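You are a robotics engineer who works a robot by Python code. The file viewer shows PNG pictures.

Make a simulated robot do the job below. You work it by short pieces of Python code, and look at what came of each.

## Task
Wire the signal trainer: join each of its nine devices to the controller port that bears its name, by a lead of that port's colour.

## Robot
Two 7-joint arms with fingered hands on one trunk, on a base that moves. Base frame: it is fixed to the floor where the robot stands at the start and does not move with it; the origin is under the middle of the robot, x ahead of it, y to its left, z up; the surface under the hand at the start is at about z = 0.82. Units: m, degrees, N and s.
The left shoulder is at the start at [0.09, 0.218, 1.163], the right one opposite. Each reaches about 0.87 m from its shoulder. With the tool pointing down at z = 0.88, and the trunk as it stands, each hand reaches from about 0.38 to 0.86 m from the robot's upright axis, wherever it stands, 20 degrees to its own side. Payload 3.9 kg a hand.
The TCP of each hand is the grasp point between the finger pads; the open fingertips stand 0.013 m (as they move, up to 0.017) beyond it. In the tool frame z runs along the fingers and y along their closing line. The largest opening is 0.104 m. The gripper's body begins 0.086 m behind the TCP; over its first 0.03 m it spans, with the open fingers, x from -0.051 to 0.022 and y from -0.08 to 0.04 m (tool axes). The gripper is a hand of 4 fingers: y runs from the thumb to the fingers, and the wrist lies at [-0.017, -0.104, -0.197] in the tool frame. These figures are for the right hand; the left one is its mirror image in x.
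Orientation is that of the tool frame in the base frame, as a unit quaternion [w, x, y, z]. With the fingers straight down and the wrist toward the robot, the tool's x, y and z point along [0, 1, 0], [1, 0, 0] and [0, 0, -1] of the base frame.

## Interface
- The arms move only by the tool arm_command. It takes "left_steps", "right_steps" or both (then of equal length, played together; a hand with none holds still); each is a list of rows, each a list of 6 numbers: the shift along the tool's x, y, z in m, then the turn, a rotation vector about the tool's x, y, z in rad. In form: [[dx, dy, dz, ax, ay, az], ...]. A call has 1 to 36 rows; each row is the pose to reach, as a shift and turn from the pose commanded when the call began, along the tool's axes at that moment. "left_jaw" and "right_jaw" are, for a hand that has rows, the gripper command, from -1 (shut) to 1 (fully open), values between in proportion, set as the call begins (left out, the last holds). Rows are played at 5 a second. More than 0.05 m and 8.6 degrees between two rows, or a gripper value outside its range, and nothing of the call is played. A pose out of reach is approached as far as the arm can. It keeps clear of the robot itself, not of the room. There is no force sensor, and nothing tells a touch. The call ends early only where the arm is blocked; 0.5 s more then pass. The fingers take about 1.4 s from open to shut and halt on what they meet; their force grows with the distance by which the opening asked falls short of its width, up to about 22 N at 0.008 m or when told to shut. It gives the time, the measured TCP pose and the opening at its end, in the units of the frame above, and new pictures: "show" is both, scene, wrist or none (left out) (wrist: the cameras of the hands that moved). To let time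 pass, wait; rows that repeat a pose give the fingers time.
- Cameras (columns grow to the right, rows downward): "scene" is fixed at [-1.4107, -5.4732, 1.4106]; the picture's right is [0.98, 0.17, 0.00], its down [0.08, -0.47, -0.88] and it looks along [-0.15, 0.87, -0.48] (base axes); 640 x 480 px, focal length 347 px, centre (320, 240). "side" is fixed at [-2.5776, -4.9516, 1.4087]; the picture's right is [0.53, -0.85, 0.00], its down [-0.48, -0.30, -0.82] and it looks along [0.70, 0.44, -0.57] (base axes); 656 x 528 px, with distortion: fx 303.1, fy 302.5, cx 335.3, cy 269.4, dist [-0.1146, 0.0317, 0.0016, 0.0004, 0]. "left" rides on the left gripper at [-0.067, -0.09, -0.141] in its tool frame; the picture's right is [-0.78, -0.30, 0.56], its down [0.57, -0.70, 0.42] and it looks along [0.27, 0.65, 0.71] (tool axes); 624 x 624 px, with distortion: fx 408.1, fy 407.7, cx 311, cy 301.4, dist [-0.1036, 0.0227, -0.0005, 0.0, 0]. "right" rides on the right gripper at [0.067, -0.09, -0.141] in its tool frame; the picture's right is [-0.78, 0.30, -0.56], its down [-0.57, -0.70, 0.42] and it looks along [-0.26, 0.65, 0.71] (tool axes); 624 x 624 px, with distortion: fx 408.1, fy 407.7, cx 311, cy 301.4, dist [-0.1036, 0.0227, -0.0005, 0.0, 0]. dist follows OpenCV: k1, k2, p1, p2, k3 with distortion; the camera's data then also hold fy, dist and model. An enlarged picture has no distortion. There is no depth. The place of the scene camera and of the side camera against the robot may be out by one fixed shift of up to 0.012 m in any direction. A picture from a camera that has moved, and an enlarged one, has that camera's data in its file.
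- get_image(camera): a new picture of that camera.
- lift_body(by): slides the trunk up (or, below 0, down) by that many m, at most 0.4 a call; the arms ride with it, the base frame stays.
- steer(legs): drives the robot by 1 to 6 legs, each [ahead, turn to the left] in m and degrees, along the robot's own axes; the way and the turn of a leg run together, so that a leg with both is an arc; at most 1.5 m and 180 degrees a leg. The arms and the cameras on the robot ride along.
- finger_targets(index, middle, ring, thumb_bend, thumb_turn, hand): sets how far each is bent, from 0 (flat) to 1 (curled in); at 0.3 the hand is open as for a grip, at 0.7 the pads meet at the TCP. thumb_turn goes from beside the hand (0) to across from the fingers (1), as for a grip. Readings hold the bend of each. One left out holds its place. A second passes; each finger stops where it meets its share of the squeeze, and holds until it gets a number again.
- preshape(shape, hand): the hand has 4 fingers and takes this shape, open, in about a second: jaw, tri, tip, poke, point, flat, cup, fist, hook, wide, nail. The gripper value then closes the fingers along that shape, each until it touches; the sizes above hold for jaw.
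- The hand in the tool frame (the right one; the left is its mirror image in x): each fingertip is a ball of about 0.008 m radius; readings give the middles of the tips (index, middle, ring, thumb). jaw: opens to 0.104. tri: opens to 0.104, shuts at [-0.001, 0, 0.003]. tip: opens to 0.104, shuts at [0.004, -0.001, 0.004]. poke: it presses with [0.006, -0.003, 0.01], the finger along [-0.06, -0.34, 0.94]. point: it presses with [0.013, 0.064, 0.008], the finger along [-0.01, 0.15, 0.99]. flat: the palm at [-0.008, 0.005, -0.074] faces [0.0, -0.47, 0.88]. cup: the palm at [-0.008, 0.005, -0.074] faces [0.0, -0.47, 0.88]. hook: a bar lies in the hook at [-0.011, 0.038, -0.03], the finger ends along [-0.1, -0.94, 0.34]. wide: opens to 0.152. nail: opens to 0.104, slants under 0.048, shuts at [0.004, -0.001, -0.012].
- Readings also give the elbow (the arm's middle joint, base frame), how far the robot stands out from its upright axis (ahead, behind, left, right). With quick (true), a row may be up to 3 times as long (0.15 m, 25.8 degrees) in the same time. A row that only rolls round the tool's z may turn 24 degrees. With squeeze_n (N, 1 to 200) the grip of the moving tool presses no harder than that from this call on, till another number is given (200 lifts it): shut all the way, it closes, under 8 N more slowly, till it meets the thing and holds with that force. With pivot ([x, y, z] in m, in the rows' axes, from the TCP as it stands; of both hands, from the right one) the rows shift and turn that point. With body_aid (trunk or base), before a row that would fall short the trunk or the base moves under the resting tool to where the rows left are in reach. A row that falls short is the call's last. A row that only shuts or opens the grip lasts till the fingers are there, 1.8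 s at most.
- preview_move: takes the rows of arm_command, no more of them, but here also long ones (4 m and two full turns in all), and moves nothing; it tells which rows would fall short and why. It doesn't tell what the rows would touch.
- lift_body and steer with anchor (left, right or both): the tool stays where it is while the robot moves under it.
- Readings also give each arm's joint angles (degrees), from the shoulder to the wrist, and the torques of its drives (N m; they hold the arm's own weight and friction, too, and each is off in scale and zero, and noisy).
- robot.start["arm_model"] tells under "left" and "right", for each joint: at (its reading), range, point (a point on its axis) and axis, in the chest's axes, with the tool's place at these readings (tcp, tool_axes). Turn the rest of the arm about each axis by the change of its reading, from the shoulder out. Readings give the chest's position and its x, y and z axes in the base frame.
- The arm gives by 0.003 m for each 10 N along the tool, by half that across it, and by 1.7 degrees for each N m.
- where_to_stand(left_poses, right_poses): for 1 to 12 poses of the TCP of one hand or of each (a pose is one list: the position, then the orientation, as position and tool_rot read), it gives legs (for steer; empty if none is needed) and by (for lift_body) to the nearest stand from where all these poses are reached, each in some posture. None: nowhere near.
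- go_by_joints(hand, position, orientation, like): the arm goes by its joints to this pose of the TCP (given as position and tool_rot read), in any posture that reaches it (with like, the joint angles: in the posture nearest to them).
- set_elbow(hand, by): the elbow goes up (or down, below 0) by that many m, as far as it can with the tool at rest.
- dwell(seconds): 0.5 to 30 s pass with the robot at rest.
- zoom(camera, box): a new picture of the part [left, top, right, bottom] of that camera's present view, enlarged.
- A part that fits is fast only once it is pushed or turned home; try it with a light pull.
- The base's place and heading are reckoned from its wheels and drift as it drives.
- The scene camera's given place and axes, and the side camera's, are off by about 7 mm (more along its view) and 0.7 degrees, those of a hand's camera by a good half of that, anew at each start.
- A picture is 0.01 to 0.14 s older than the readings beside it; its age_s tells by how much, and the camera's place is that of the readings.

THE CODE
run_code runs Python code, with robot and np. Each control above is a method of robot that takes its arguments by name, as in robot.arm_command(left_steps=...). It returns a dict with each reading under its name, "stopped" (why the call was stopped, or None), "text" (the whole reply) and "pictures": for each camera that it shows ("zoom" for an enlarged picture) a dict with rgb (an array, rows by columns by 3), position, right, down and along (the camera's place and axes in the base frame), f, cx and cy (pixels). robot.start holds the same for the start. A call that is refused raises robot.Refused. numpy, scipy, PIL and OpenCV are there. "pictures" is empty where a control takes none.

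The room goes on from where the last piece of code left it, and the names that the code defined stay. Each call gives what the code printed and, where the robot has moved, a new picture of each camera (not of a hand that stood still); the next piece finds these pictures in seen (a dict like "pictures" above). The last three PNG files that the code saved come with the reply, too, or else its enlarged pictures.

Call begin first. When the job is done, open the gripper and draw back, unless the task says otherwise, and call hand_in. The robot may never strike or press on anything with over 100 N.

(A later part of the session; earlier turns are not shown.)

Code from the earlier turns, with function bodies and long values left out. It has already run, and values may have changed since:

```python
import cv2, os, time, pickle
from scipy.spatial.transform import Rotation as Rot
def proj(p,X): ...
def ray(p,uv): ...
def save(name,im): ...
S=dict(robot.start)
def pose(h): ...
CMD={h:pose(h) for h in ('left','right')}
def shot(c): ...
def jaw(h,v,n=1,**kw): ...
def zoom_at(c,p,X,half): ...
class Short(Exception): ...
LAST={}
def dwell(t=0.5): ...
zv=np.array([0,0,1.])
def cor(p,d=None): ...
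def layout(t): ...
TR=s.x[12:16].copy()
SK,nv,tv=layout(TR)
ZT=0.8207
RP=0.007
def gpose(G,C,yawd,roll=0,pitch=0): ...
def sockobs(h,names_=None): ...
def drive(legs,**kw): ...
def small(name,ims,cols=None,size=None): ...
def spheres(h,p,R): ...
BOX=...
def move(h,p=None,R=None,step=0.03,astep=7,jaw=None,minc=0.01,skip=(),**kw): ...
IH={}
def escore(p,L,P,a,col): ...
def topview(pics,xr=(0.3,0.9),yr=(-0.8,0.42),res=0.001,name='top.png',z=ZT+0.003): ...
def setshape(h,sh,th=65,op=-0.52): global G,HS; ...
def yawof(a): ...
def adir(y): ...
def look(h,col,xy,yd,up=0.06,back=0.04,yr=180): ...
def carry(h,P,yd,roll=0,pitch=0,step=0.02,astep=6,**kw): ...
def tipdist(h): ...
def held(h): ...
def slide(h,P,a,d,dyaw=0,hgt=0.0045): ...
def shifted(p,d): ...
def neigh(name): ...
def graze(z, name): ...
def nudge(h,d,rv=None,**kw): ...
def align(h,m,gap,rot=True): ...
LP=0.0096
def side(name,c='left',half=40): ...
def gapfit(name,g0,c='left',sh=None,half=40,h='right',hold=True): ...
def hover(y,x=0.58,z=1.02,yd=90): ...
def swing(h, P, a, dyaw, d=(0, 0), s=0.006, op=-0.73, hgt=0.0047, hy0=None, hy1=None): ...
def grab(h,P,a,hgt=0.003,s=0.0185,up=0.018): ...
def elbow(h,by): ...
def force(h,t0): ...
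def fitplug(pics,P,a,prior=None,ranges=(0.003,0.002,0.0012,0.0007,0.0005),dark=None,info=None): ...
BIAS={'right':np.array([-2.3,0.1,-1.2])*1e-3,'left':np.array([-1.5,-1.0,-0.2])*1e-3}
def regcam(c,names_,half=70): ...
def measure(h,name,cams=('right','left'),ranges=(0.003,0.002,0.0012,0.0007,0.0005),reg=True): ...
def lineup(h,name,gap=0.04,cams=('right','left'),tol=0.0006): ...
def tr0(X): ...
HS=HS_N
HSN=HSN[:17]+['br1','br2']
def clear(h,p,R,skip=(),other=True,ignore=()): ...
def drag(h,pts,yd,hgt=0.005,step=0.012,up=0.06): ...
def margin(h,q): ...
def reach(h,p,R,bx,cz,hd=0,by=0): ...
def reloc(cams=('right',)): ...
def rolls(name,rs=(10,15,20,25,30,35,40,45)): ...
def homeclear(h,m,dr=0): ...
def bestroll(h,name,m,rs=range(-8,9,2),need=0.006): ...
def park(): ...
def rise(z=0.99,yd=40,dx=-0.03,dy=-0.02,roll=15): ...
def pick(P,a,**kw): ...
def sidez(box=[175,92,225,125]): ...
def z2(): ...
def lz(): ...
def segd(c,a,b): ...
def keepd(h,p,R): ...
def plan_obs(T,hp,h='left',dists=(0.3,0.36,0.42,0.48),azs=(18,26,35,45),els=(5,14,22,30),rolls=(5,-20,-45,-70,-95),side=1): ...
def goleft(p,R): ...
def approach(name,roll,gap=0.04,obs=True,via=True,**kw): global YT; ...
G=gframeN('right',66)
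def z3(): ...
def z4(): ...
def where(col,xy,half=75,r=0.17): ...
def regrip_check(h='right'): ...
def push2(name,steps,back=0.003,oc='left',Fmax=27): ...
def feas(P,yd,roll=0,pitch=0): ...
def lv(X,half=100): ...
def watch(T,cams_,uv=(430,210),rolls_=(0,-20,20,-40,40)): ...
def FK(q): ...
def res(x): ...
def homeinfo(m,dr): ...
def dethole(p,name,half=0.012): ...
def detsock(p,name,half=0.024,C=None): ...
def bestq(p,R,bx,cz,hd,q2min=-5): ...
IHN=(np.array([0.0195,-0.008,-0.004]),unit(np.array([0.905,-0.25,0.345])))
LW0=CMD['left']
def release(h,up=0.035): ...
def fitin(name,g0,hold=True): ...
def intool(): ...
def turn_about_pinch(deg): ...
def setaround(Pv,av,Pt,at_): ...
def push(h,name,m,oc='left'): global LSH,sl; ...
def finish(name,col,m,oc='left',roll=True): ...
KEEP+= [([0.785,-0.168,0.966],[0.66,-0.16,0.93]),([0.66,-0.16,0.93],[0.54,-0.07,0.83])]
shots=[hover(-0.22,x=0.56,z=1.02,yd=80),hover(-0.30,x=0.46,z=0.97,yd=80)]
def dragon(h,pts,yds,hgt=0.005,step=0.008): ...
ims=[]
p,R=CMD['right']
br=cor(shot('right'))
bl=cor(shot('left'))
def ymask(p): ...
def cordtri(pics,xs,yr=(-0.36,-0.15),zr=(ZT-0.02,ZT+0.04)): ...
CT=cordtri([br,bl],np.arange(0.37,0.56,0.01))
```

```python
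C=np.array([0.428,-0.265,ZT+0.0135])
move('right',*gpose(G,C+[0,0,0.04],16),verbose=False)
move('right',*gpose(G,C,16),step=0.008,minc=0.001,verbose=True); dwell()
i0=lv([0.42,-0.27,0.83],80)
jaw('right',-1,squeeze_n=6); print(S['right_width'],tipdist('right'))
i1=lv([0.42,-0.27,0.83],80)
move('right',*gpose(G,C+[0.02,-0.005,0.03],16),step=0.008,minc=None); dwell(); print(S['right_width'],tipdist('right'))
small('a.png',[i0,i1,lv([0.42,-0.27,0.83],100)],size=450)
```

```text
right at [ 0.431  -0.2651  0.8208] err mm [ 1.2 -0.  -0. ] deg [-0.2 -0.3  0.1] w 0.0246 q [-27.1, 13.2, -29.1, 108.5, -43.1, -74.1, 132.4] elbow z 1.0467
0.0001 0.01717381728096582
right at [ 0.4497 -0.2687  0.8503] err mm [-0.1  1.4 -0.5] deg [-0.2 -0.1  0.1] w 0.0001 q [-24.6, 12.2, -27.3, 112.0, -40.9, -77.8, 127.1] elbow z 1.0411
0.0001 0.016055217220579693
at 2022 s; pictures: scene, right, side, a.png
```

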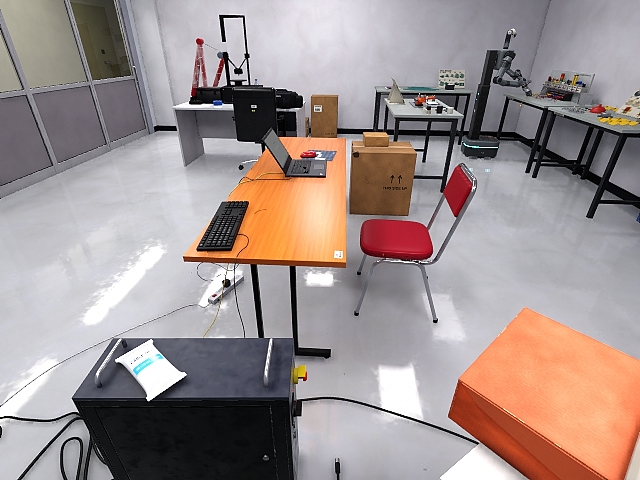

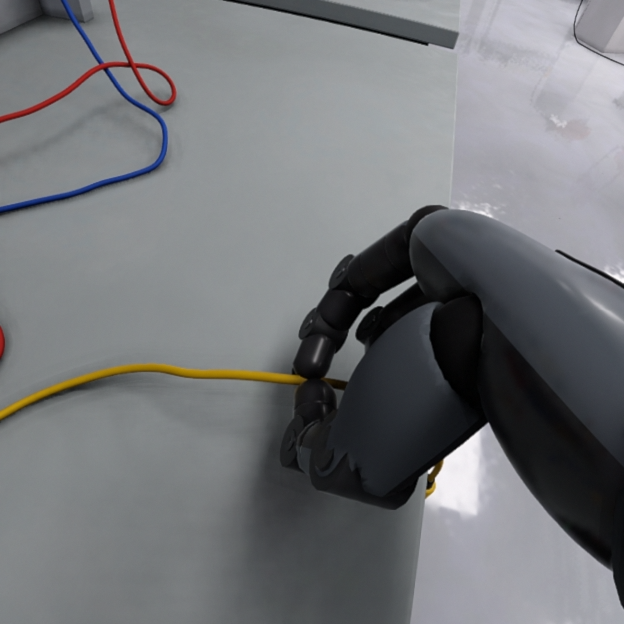

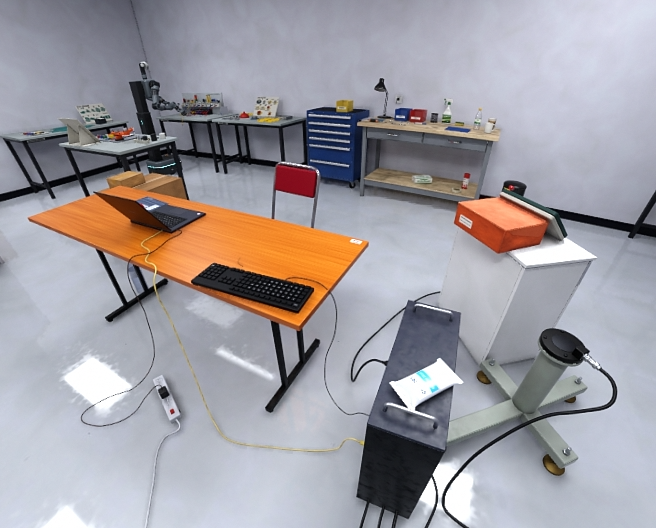

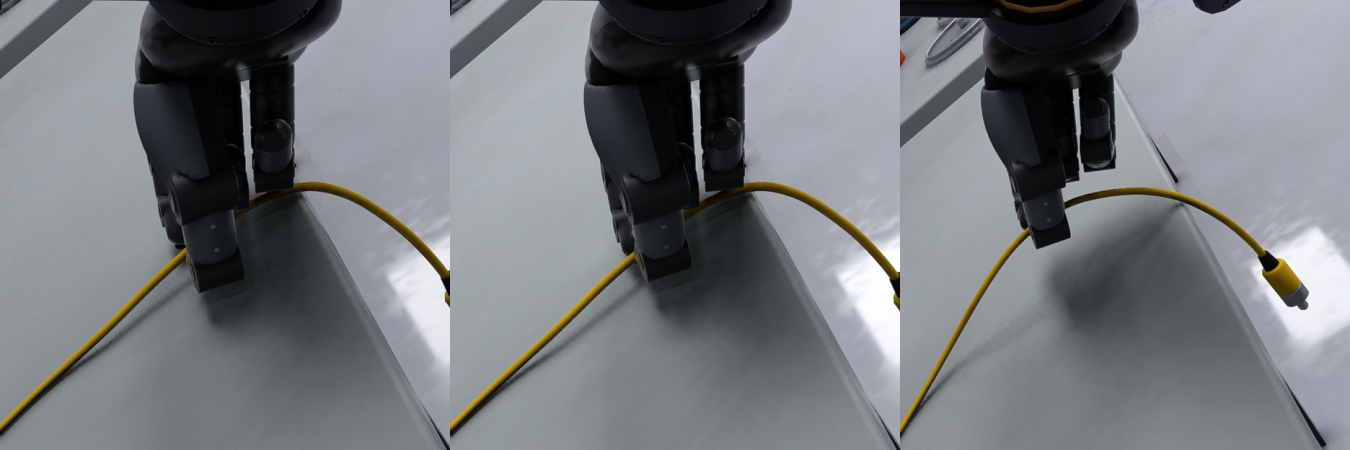

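```python
ims=[]
move('right',*gpose(G,[0.48,-0.30,ZT+0.085],16),step=0.008,minc=0.005,verbose=False); dwell(); ims.append(lv([0.44,-0.30,0.84],120))
move('right',*gpose(G,[0.53,-0.345,ZT+0.085],16),step=0.008,minc=0.005,verbose=False); dwell(); ims.append(lv([0.44,-0.30,0.84],120))
print(tipdist('right')); small('a.png',ims,size=600)
```

```text
0.016055217220579763
at 2028 s; pictures: scene, right, side, a.png
```

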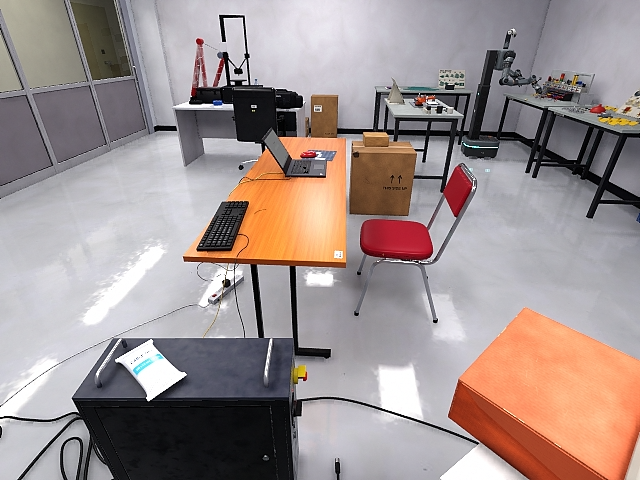

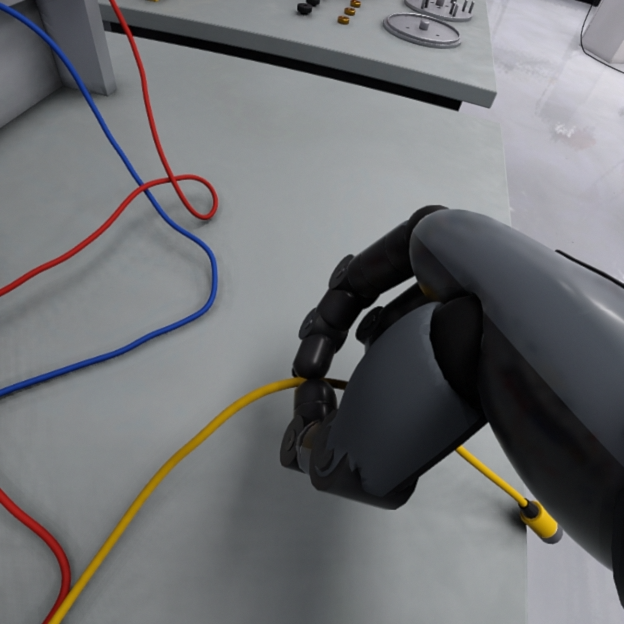

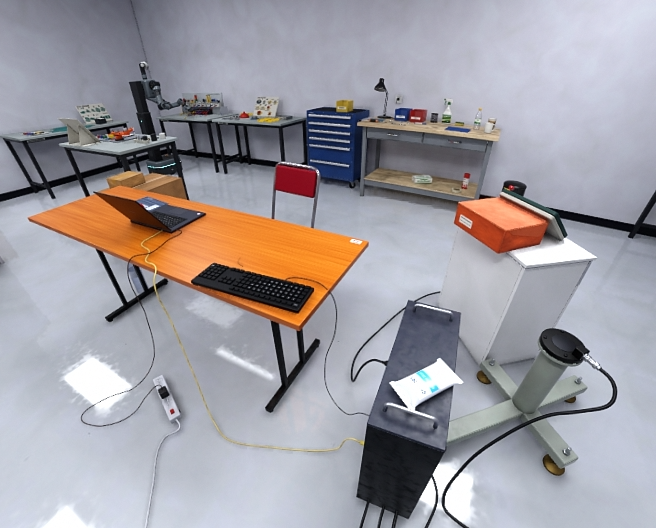

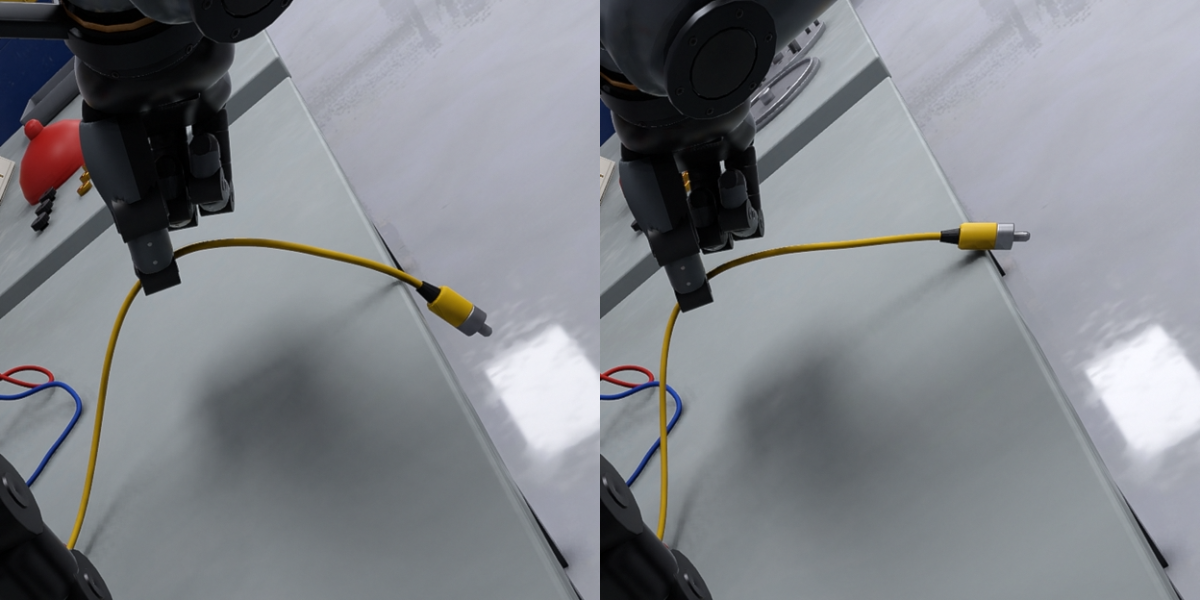

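```python
ims=[]
move('right',*gpose(G,[0.58,-0.365,ZT+0.08],10),step=0.007,minc=0.005,verbose=False); dwell(); ims.append(lv([0.48,-0.30,0.84],130))
move('right',*gpose(G,[0.615,-0.39,ZT+0.06],0),step=0.007,minc=0.005,verbose=False); dwell(); ims.append(lv([0.50,-0.30,0.84],130))
print(tipdist('right')); small('a.png',ims,size=600)
```

```text
0.016055217220579718
at 2033 s; pictures: scene, right, side, a.png
```

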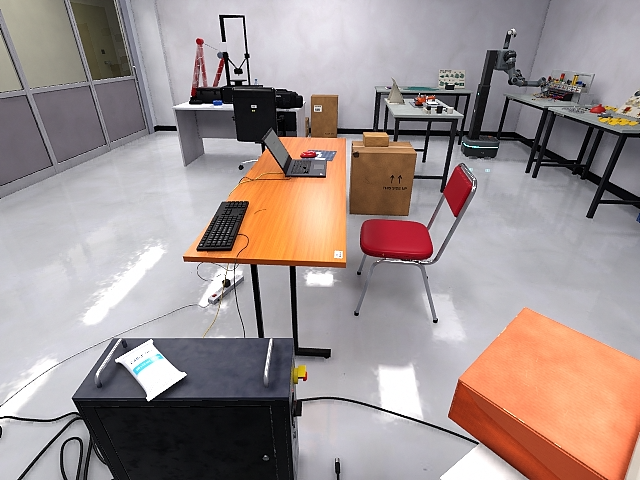

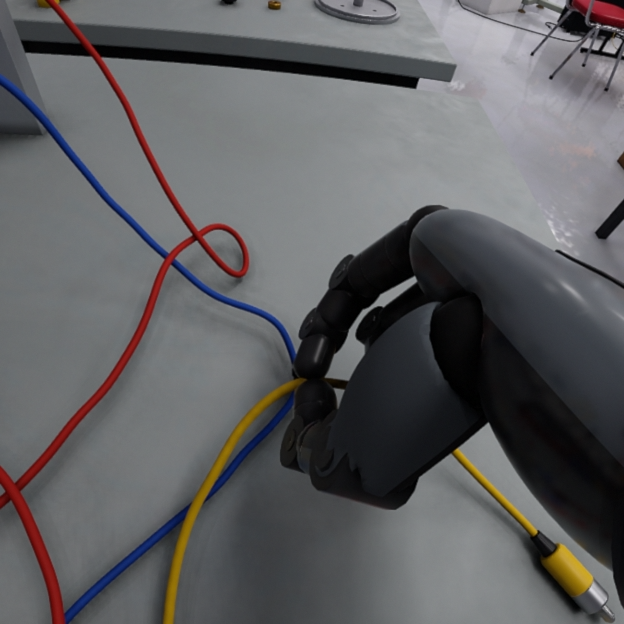

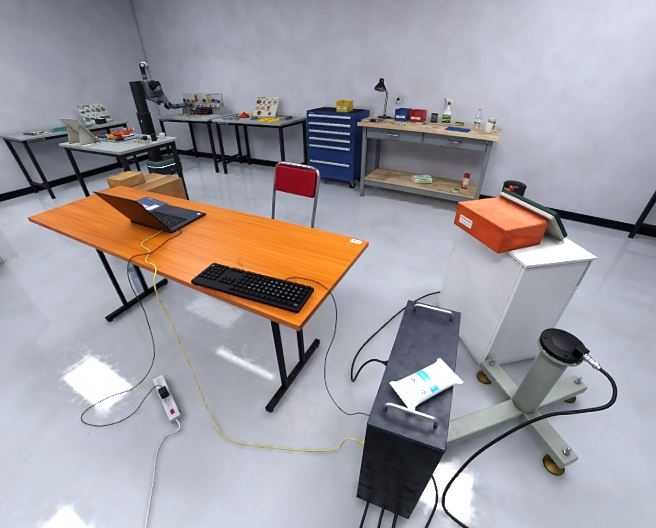

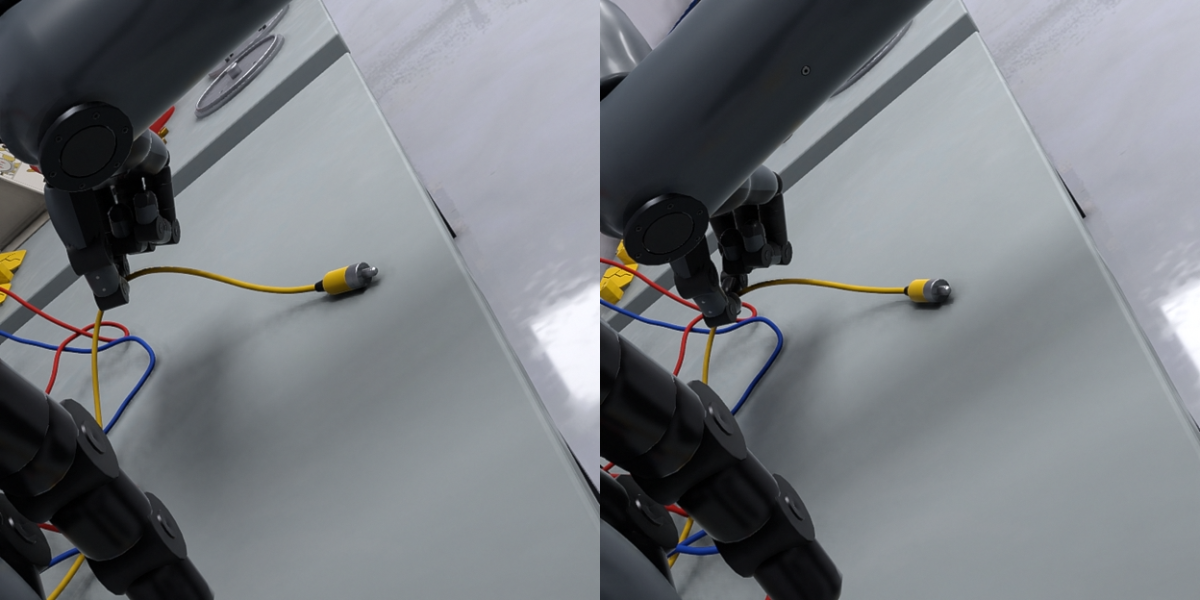

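```python
move('right',*gpose(G,[0.592,-0.402,ZT+0.018],-5),step=0.006,minc=0.002,verbose=False); dwell()
i0=lv([0.50,-0.30,0.84],130)
jaw('right',-0.52,squeeze_n=5); dwell()
p,R=CMD['right']; move('right',p+[0,0,0.06],R,step=0.012,minc=None,verbose=False); dwell()
i1=lv([0.50,-0.30,0.84],130)
shots=[hover(-0.38,x=0.51,z=0.97,yd=85)]
topview(shots+[shot('left')],xr=(0.33,0.75),yr=(-0.55,-0.1),res=0.0006)
small('a.png',[i0,i1],size=500)
```

```text
at 2043 s; pictures: scene, right, side, top.png, a.png
```

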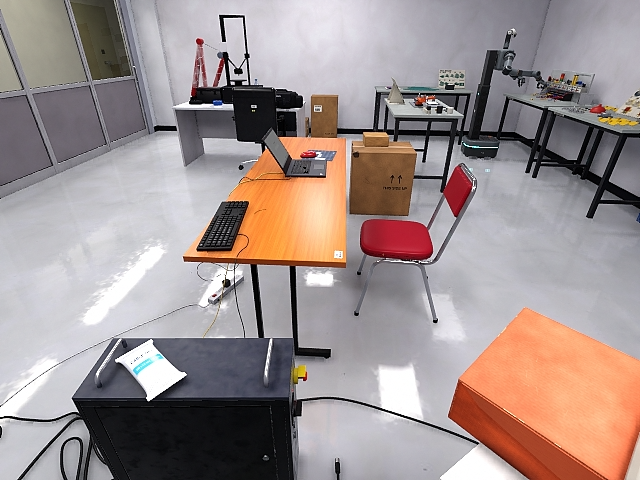

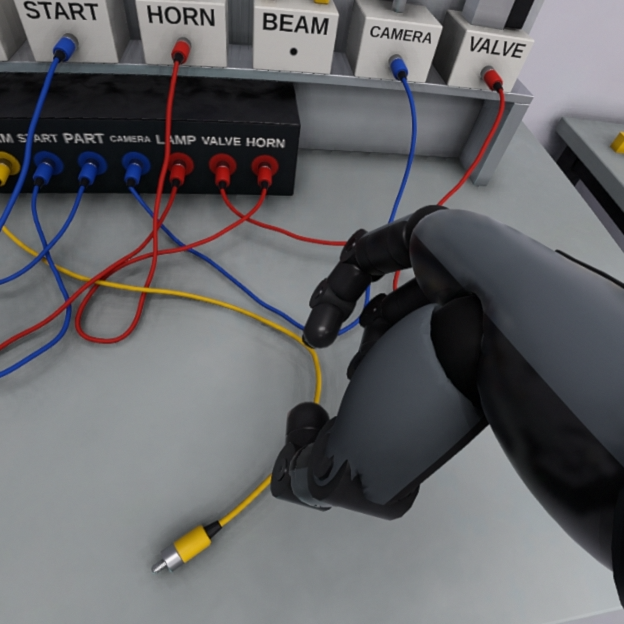

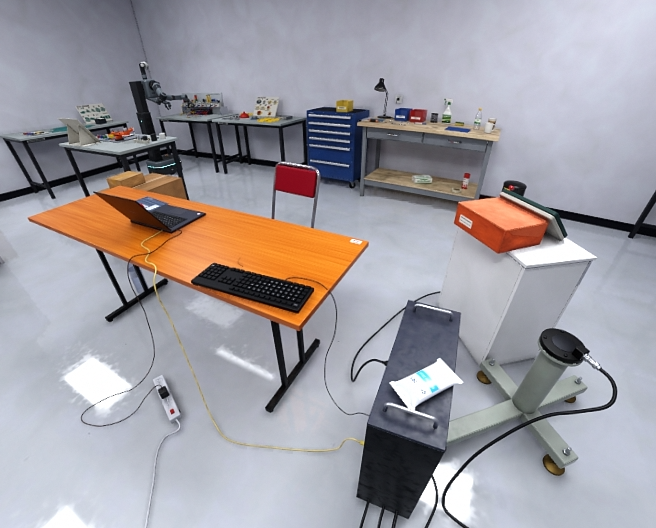

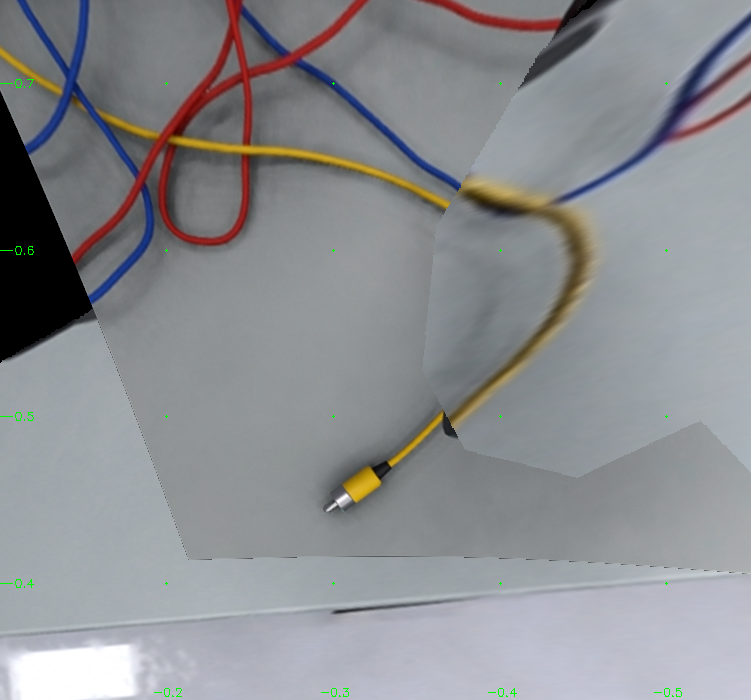

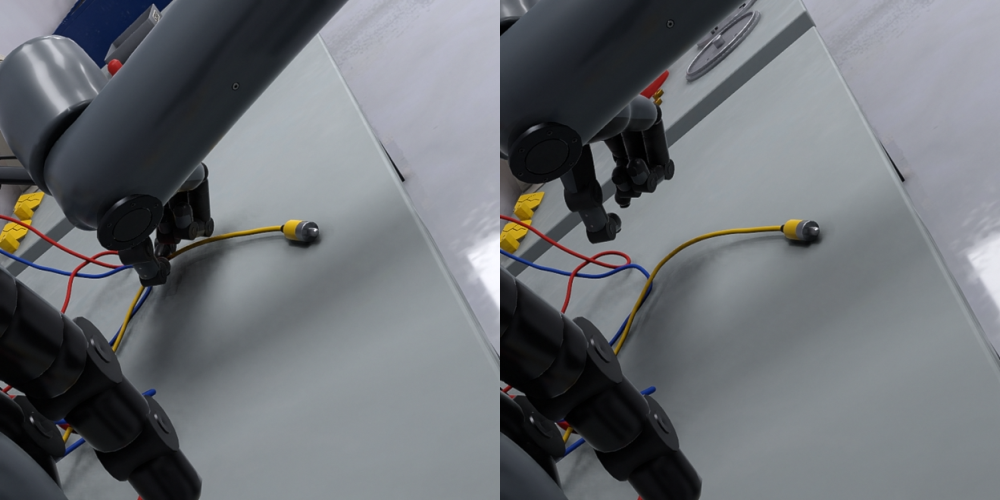

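```python
P,a=look('right','y',[0.459,-0.317],122)
save('b.png',LAST['look']); print(S['right_joint angles'])
pick(P,a); IH['right']=IHN
dwell(); b=cor(shot('right')); z=zoom_at('right',b,pose('right')[0]+pose('right')[1]@G[0],90); small('a.png',[z['rgb']],size=500)
rolls('dBEAM',(0,5,10,15,20,25,30,35,40,45)); print(S['right_joint angles'])
```

```text
found [ 0.448  -0.3037  0.8275] yaw 125.7 pitch -0.9 inl 70 76
[-12.7, 61.3, -8.6, 104.0, 90.9, -48.0, -11.5]
grab err [-1.1 -0.7 -1. ] w 0.0087 0.0076 tipdist 26.4
0 (0.0082, 'tmcp', 'dev'); 5 (0.0091, 'tmcp', 'dev'); 10 (0.005, 'cam', 'beamL'); 15 (-0.0028, 'cam', 'beamL'); 20 (-0.0011, 'cam', 'beamL'); 25 (0.0035, 'cam', 'beamL'); 30 (0.0037, 'cam', 'beamR'); 35 (-0.0011, 'cam', 'beamR'); 40 (-0.0029, 'cam', 'beamR'); 45 (0.0047, 'cam', 'beamR'); 
[-12.9, 57.8, -13.7, 104.4, 86.8, -45.8, -13.9]
at 2053 s; pictures: scene, right, side, b.png, a.png
```

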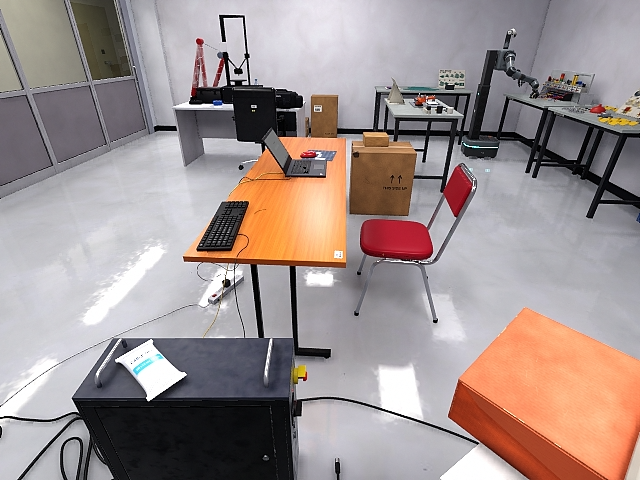

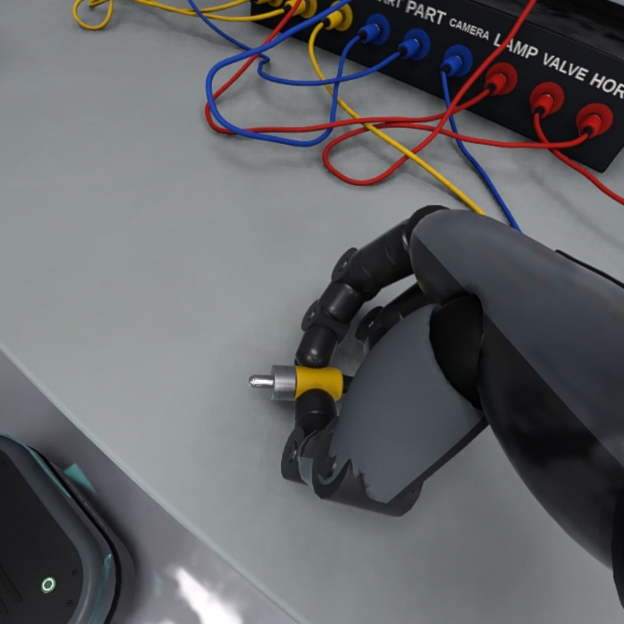

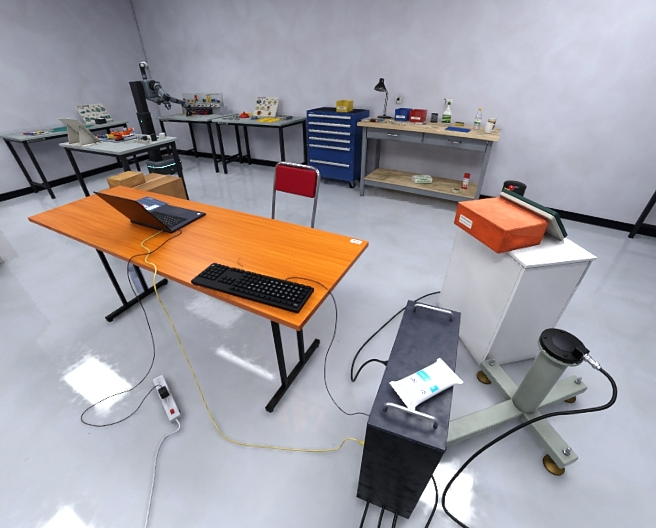

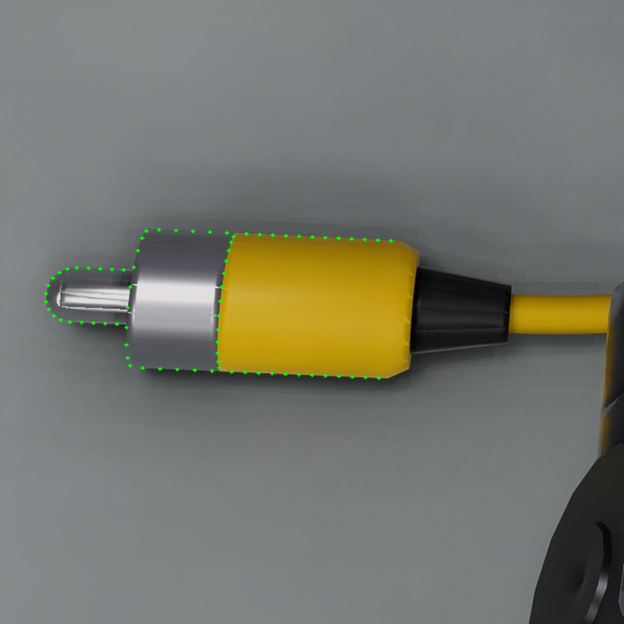

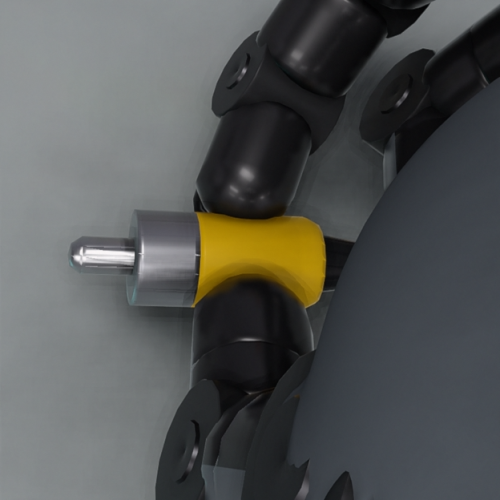

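```python
carry('right',[0.50,-0.33,0.90],110,verbose=False); held('right')
carry('right',[0.58,-0.35,0.96],70); held('right')
carry('right',[0.66,-0.37,0.99],45,roll=5); held('right')
drive([[0.072,0]],anchor='right'); held('right')
goleft(*LW0); dwell()
obs=sockobs('right',['dBEAM'])+sockobs('left',['dBEAM'])
for p,n,uv in obs:
    d=ray(p,uv)[1]; v=SK[n]-p['position']; print(p['cam'] if 'cam' in p else '',((v-d*(v@d))*1000).round(1))
print([ (k,v) for k,v in (BOX.items() if 'BOX' in globals() else []) ])
```

```text
right at [ 0.576  -0.3674  0.9494] err mm [-0.7  0.8  0.2] deg [-0.1 -0.2  0. ] w 0.0046 q [-8.2, 44.3, -7.5, 115.2, 21.7, -61.1, 66.0] elbow z 1.1009
right at [ 0.648  -0.3844  0.9804] err mm [-0.6  0.1  1.4] deg [ 0.  -0.3  0. ] w 0.0045 q [11.5, 37.0, -10.5, 101.5, 12.8, -80.9, 84.9] elbow z 1.0882
base [0.1185, -0.0027, -0.3] None [0.1179, -0.0006, 1.3113]
right [1.4 4.4 0.4]
left [3.5 2.6 1.1]
[('ctrl', ([0, -0.21, -0.05], [0.12, 0.21, 0.04])), ('shelf', ([0.025, -0.46, 0.074], [0.12, 0.46, 0.085])), ('dev', ([0.035, -0.44, 0.08], [0.1, 0.44, 0.143])), ('lamp', ([0.04, -0.12, 0.15], [0.085, -0.08, 0.263])), ('back', ([0.097, -0.48, -0.05], [0.2, 0.48, 0.31])), ('legR', ([0.025, 0.445, -0.05], [0.16, 0.475, 0.08])), ('legL', ([0.025, -0.475, -0.05], [0.16, -0.445, 0.08])), ('horn', ([0.042, 0.075, 0.143], [0.1, 0.125, 0.205])), ('stopb', ([0.038, -0.23, 0.143], [0.1, -0.17, 0.164])), ('stop', ([0.046, -0.218, 0.164], [0.085, -0.182, 0.187])), ('part', ([0.037, -0.315, 0.143], [0.1, -0.285, 0.192])), ('camera', ([0.033, 0.283, 0.143], [0.1, 0.317, 0.199])), ('start', ([0.04, -0.026, 0.143], [0.1, 0.026, 0.176])), ('door', ([0.044, -0.425, 0.143], [0.1, -0.375, 0.207])), ('valve', ([0.044, 0.37, 0.143], [0.1, 0.43, 0.192])), ('beamL', ([0.051, 0.167, 0.143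], [0.075, 0.181, 0.263])), ('beamR', ([0.051, 0.219, 0.143], [0.075, 0.233, 0.263]))]
at 2062 s; pictures: scene, right, left, side, 4681_zoom.png, 4683_zoom.png
```

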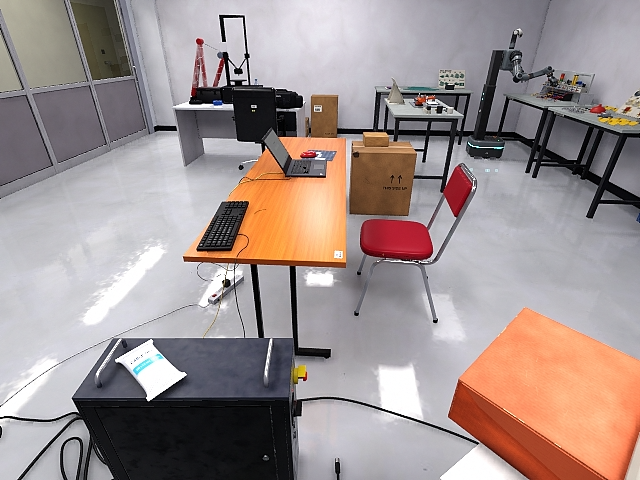

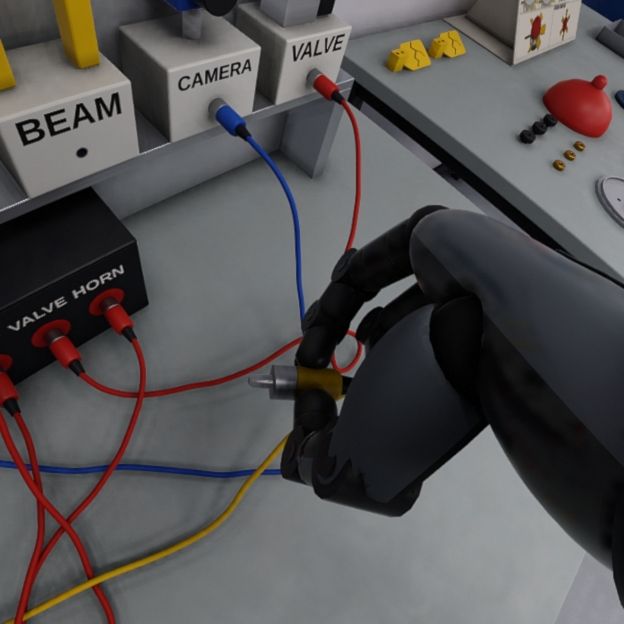

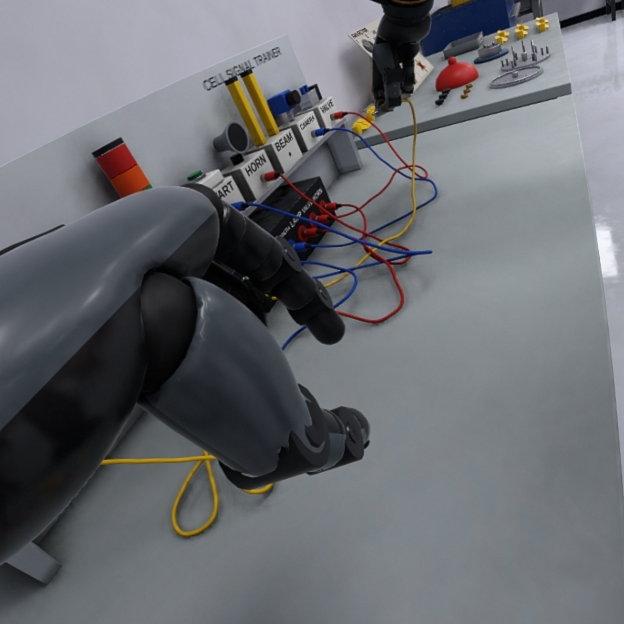

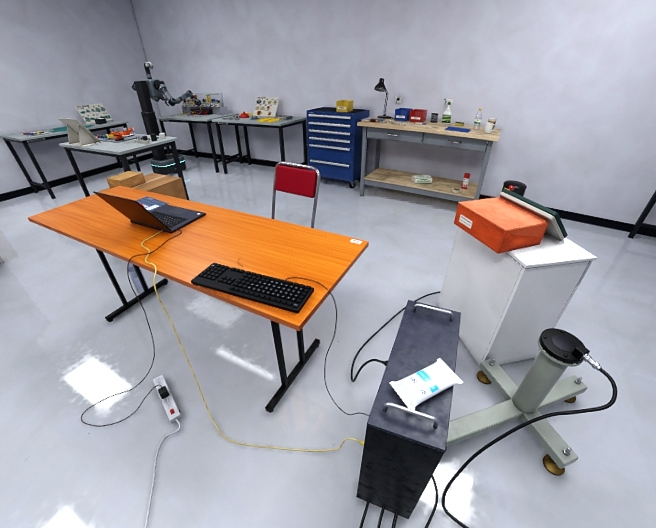

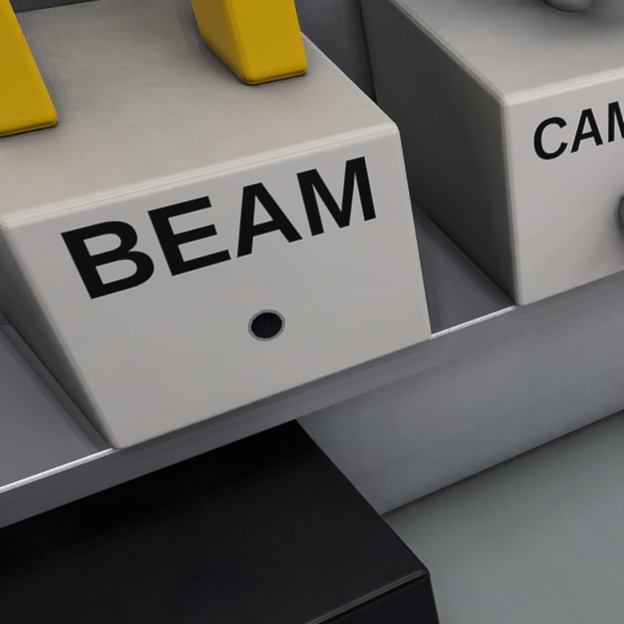

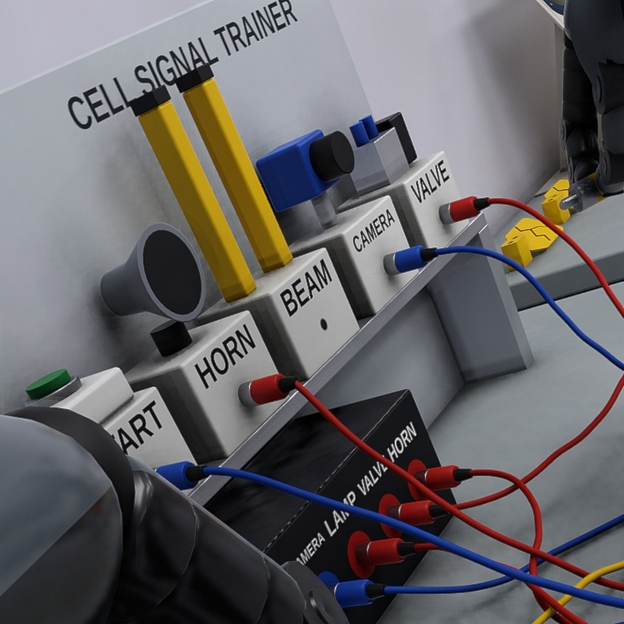

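```python
A=np.diag([1/0.01**2,1/0.01**2,1/0.001**2]); bb=np.zeros(3)
for (p,n,uv),sg in zip(obs,(0.001,0.002)):
    d=ray(p,uv)[1]; M=(np.eye(3)-np.outer(d,d))/sg**2; A+=M; bb+=M@(p['position']-SK[n])
dT=np.linalg.solve(A,bb); print(dT*1000)
TR=TR.copy(); TR[:3]+=dT; SK,nv,tv=layout(TR); BIAS['right']=np.zeros(3); BIAS['left']=np.zeros(3)
KEEP+=[([0.785,-0.168,0.966],[0.58,-0.11,0.91])]
m=approach('dBEAM',3,gap=0.055,els=(10,14,22),azs=(26,35,45))
print(m[2]*1000,m[3]); print([ (dr,homeclear('right',m,dr)) for dr in (-12,-8,-4,0,4,8,20,24,28,42,46)]); print(homeinfo(m,0))
```

```text
[-1.7786 -4.3217 -0.2221]
right at [ 0.7596 -0.3783  0.957 ] err mm [ 0.1 -0.5  1.2] deg [-0.2  0.1 -0. ] w 0.0044 q [27.6, 23.4, -16.7, 77.5, -7.0, -96.5, 119.8] elbow z 1.0893
obs [  2.58   0.36  45.    22.   -45.  ] [ 0.7233 -0.2086  0.9978] [ 44.  15. -70.  74. -29. -29. 127.]
tip(depth,right,up) [-57.53  -4.39   1.15] axis(r,u) [-7.5 -0.1] inl 61 td 24.6 tool [ 17.2 -10.7  -4.3] [ 0.862 -0.375  0.342]  r:[-0.5  0.4 -0.3]1 l:[ 1.  -0.   1.9]1
tip(depth,right,up) [-54.05   1.35  -2.62] axis(r,u) [ 0.8 -3.5] inl 52 td 24.6 tool [19.2 -9.5 -4. ] [ 0.847 -0.354  0.396]  r:[-1.5  1.3 -0.9]1 l:[1.  0.1 1.8]1
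tip(depth,right,up) [-54.84  -0.61   2.28] axis(r,u) [-0.8  3.7] inl 62 td 24.6 tool [ 18.8 -10.8  -5.3] [ 0.862 -0.377  0.338]  r:[-1.5  1.  -0.9]1 l:[1.1 0.1 1.9]1
tip(depth,right,up) [-54.76   0.08   0.3 ] axis(r,u) [0.1 0.2] inl 62 td 24.6 tool [19.1 -9.9 -5.4] [ 0.863 -0.377  0.336]  r:[-1.6  1.9 -1.2]1 l:[ 1.  -0.   1.9]1
[-54.7584   0.0815   0.2959] [0.0596 0.1862]
[(-12, (0.0024, 'tmcp', 'dev')), (-8, (0.0024, 'tmcp', 'dev')), (-4, (0.0025, 'tmcp', 'dev')), (0, (0.0032, 'tmcp', 'dev')), (4, (0.0043, 'tmcp', 'dev')), (8, (-0.0024, 'cam', 'beamL')), (20, (0.0003, 'cam', 'beamL')), (24, (0.0049, 'cam', 'beamR')), (28, (-0.0023, 'cam', 'beamR')), (42, (0.0065, 'cam', 'beamR')), (46, (0.0124, 'ipip', 'shelf'))]
({'cam': [0.063, 0.132, 0.264], 'tip_': [0.025, 0.166, 0.115], 'idip': [0.01, 0.234, 0.11], 'rpip': [-0.032, 0.209, 0.118]}, [45.0, 17.0, -15.0, 48.0, -9.0, -90.0, 126.0], np.float64(0.0001), array([ 0.43, -0.27,  1.14]))
at 2074 s; pictures: scene, right, left, side, a.png
```

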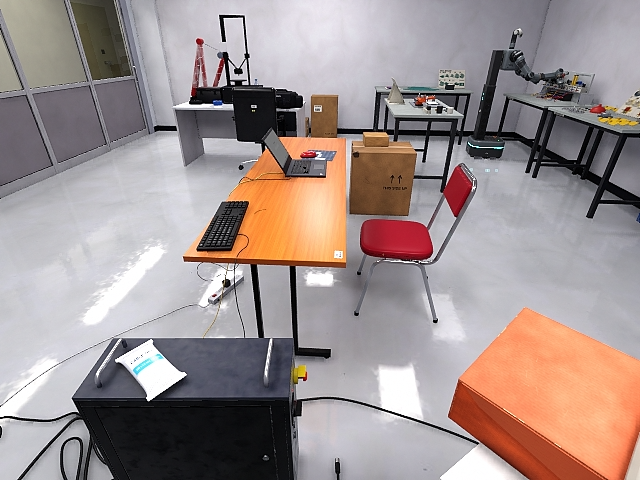

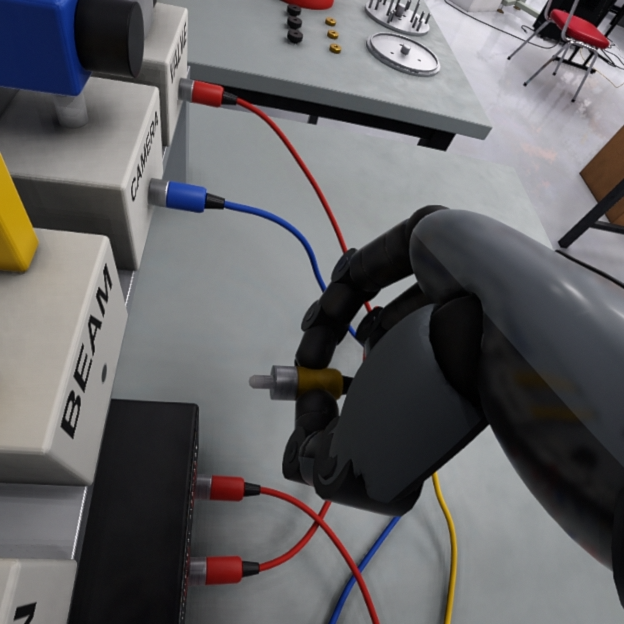

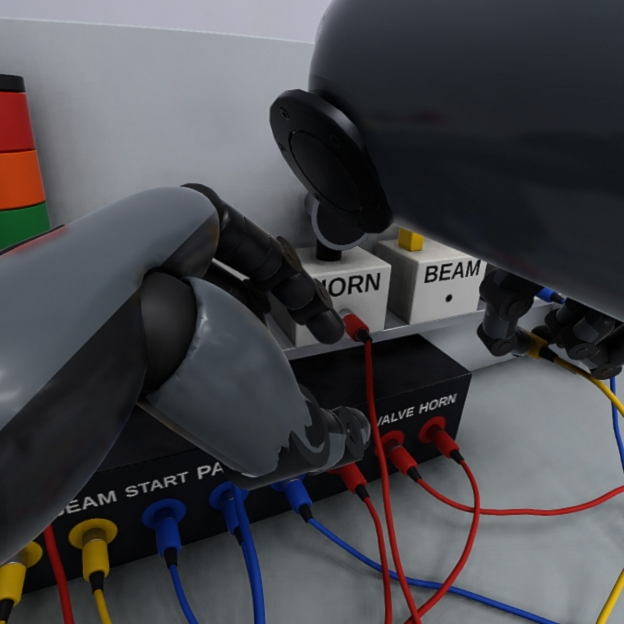

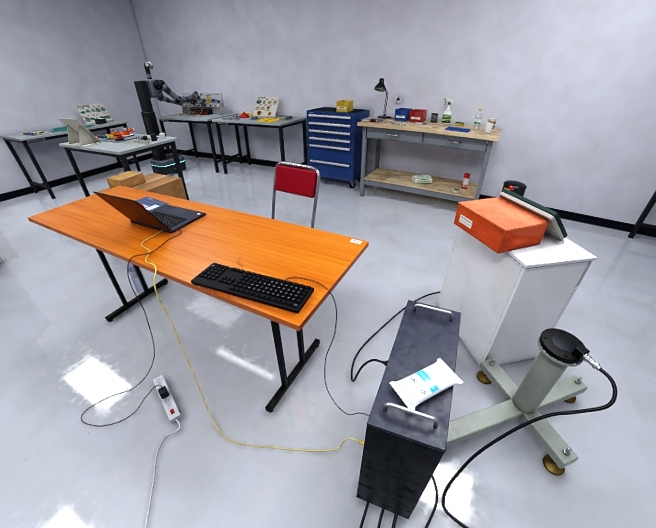

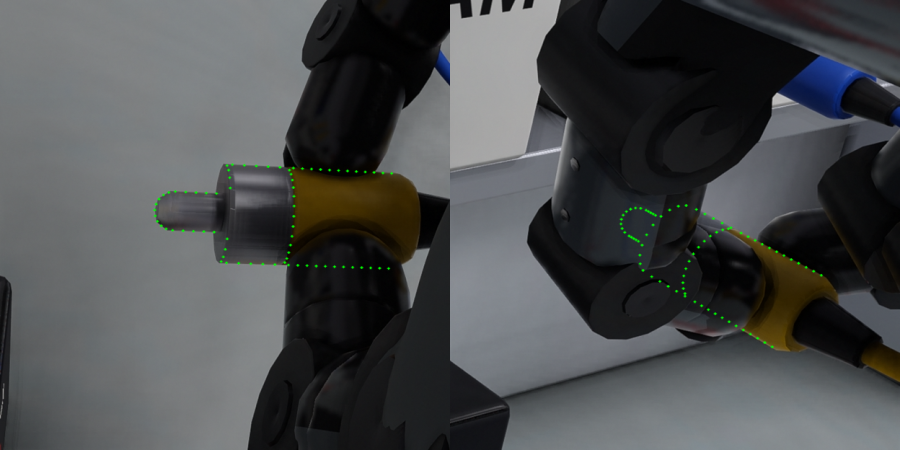

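```python
print(list(zip(HSN,HS.round(3).tolist())))
def detail(m,dr,ex=0.002):
    p,R=CMD['right']; e=m[2]; Q=Rot.from_rotvec(nv*np.radians(dr)).as_matrix(); P=p+R@IH['right'][0]
    p2,R2=P+Q@(p-P)+nv*(-e[0]+LP+ex),Q@R; c,r=spheres('right',p2,R2)
    d=segd(c,SK['dCAMERA'],SK['dCAMERA']-nv*0.04)-r-0.007; k=d.argmin()
    d2=segd(c,SK['dCAMERA']-nv*0.04,SK['dCAMERA']-nv*0.10-zv*0.03)-r-0.003
    return dr,homeclear('right',m,dr),'camplug',round(d[k],3),HSN[k],'cord',round(d2.min(),3),homeinfo(m,dr)
for dr in (0,22,24,42,46,50,54): print(detail(m,dr))
```

```text
[('itip', [0.008, 0.014, -0.012, 0.008]), ('idip', [0.011, 0.03, -0.017, 0.011]), ('ipip', [0.013, 0.044, -0.038, 0.012]), ('imcp', [0.014, 0.025, -0.085, 0.015]), ('ttip', [0.001, -0.018, -0.013, 0.008]), ('tip_', [0.0, -0.039, -0.02, 0.011]), ('tmcp', [0.0, -0.048, -0.054, 0.014]), ('tbase', [0.0, -0.05, -0.1, 0.018]), ('mpip', [-0.011, 0.027, -0.031, 0.011]), ('rpip', [-0.032, 0.022, -0.04, 0.011]), ('mtip', [-0.012, -0.004, -0.046, 0.009]), ('rtip', [-0.03, -0.007, -0.054, 0.009]), ('rmcp', [-0.036, 0.02, -0.085, 0.015]), ('palm', [-0.013, -0.02, -0.11, 0.04]), ('w1', [-0.017, -0.07, -0.155, 0.045]), ('wrist', [-0.017, -0.104, -0.197, 0.05]), ('cam', [0.07, -0.096, -0.148, 0.017]), ('br1', [0.05, -0.098, -0.157, 0.008]), ('br2', [0.03, -0.092, -0.16, 0.008])]
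(0, (0.0032, 'tmcp', 'dev'), 'camplug', np.float64(0.04), 'ipip', 'cord', np.float64(0.044), ({'cam': [0.063, 0.132, 0.264], 'tip_': [0.025, 0.166, 0.115], 'idip': [0.01, 0.234, 0.11], 'rpip': [-0.032, 0.209, 0.118]}, [45.0, 17.0, -15.0, 48.0, -9.0, -90.0, 126.0], np.float64(0.0001), array([ 0.43, -0.27,  1.14])))
(22, (0.0044, 'cam', 'beamL'), 'camplug', np.float64(0.029), 'ipip', 'cord', np.float64(0.034), ({'cam': [0.063, 0.197, 0.278], 'tip_': [0.025, 0.172, 0.128], 'idip': [0.01, 0.233, 0.098], 'rpip': [-0.032, 0.213, 0.114]}, [48.0, 19.0, -4.0, 48.0, 7.0, -91.0, 117.0], np.float64(0.0001), array([ 0.43, -0.28,  1.16])))
(24, (0.0049, 'cam', 'beamR'), 'camplug', np.float64(0.029), 'ipip', 'cord', np.float64(0.033), ({'cam': [0.063, 0.203, 0.278], 'tip_': [0.025, 0.173, 0.129], 'idip': [0.01, 0.233, 0.096], 'rpip': [-0.032, 0.213, 0.114]}, [48.0, 20.0, -3.0, 47.0, 9.0, -91.0, 116.0], np.float64(0.0001), array([ 0.44, -0.28,  1.16])))
(42, (0.0065, 'cam', 'beamR'), 'camplug', np.float64(0.026), 'imcp', 'cord', np.float64(0.03), ({'cam': [0.063, 0.256, 0.269], 'tip_': [0.025, 0.181, 0.136], 'idip': [0.01, 0.228, 0.087], 'rpip': [-0.032, 0.215, 0.109]}, [55.0, 24.0, 3.0, 34.0, 24.0, -90.0, 108.0], np.float64(0.0001), array([ 0.45, -0.3 ,  1.2 ])))
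(46, (0.0124, 'ipip', 'shelf'), 'camplug', np.float64(0.021), 'imcp', 'cord', np.float64(0.025), ({'cam': [0.063, 0.267, 0.264], 'tip_': [0.025, 0.183, 0.137], 'idip': [0.01, 0.227, 0.085], 'rpip': [-0.032, 0.215, 0.108]}, [58.0, 25.0, 3.0, 27.0, 28.0, -89.0, 106.0], np.float64(0.0001), array([ 0.46, -0.3 ,  1.21])))
(50, (0.0121, 'ipip', 'shelf'), 'camplug', np.float64(0.017), 'imcp', 'cord', np.float64(0.021), ({'cam': [0.063, 0.278, 0.259], 'tip_': [0.025, 0.186, 0.139], 'idip': [0.01, 0.226, 0.083], 'rpip': [-0.032, 0.216, 0.107]}, [61.0, 32.0, -23.0, 23.0, 58.0, -85.0, 107.0], np.float64(0.0002), array([ 0.46, -0.31,  1.23])))
(54, (0.0121, 'ipip', 'shelf'), 'camplug', np.float64(0.012), 'imcp', 'cord', np.float64(0.016), ({'cam': [0.063, 0.288, 0.254], 'tip_': [0.025, 0.188, 0.14], 'idip': [0.01, 0.224, 0.081], 'rpip': [-0.032, 0.216, 0.106]}, [65.0, 37.0, -50.0, 21.0, 88.0, -81.0, 106.0], np.float64(0.004), array([ 0.47, -0.32,  1.25])))
at 2074 s; pictures: none, as the robot has not moved
```

```python
p,R=CMD['right']; e=m[2]; Q=Rot.from_rotvec(nv*np.radians(47)).as_matrix(); Pp=p+R@IH['right'][0]
p2,R2=Pp+Q@(p-Pp)+nv*(-e[0]+LP+0.008),Q@R
for cz in (1.22,1.26,1.31):
    for hd in (0,8,14,20): print(cz,hd,bestq(p2,R2,0.118,cz,hd))
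print(S['left_joint angles'],S['left_elbow'],S['right_elbow'])
```

```text
1.22 0 ([63, 23, 19, 34, 14, -101, 105], np.float64(0.0))
1.22 8 ([52, 27, 28, 50, 11, -109, 103], np.float64(0.0))
1.22 14 ([44, 32, 30, 58, 15, -112, 104], np.float64(0.0028))
1.22 20 ([29, 45, 23, 67, 39, -112, 114], np.float64(0.0))
1.26 0 ([62, 24, 14, 30, 19, -95, 105], np.float64(0.0002))
1.26 8 ([50, 27, 24, 47, 15, -104, 104], np.float64(0.0))
1.26 14 ([41, 32, 28, 55, 18, -107, 104], np.float64(0.0))
1.26 20 ([32, 38, 30, 62, 26, -109, 107], np.float64(0.0))
1.31 0 ([63, 31, -22, 21, 54, -84, 107], np.float64(0.0002))
1.31 8 ([48, 28, 21, 41, 19, -96, 103], np.float64(0.0002))
1.31 14 ([40, 31, 27, 50, 19, -100, 103], np.float64(0.0002))
1.31 20 ([32, 34, 33, 56, 20, -103, 103], np.float64(0.0002))
[45.2, 15.9, -72.0, 74.4, -29.3, -29.0, 130.2] [0.4147, 0.2443, 1.119] [0.3668, -0.3045, 1.0936]
at 2074 s; pictures: none, as the robot has not moved
```

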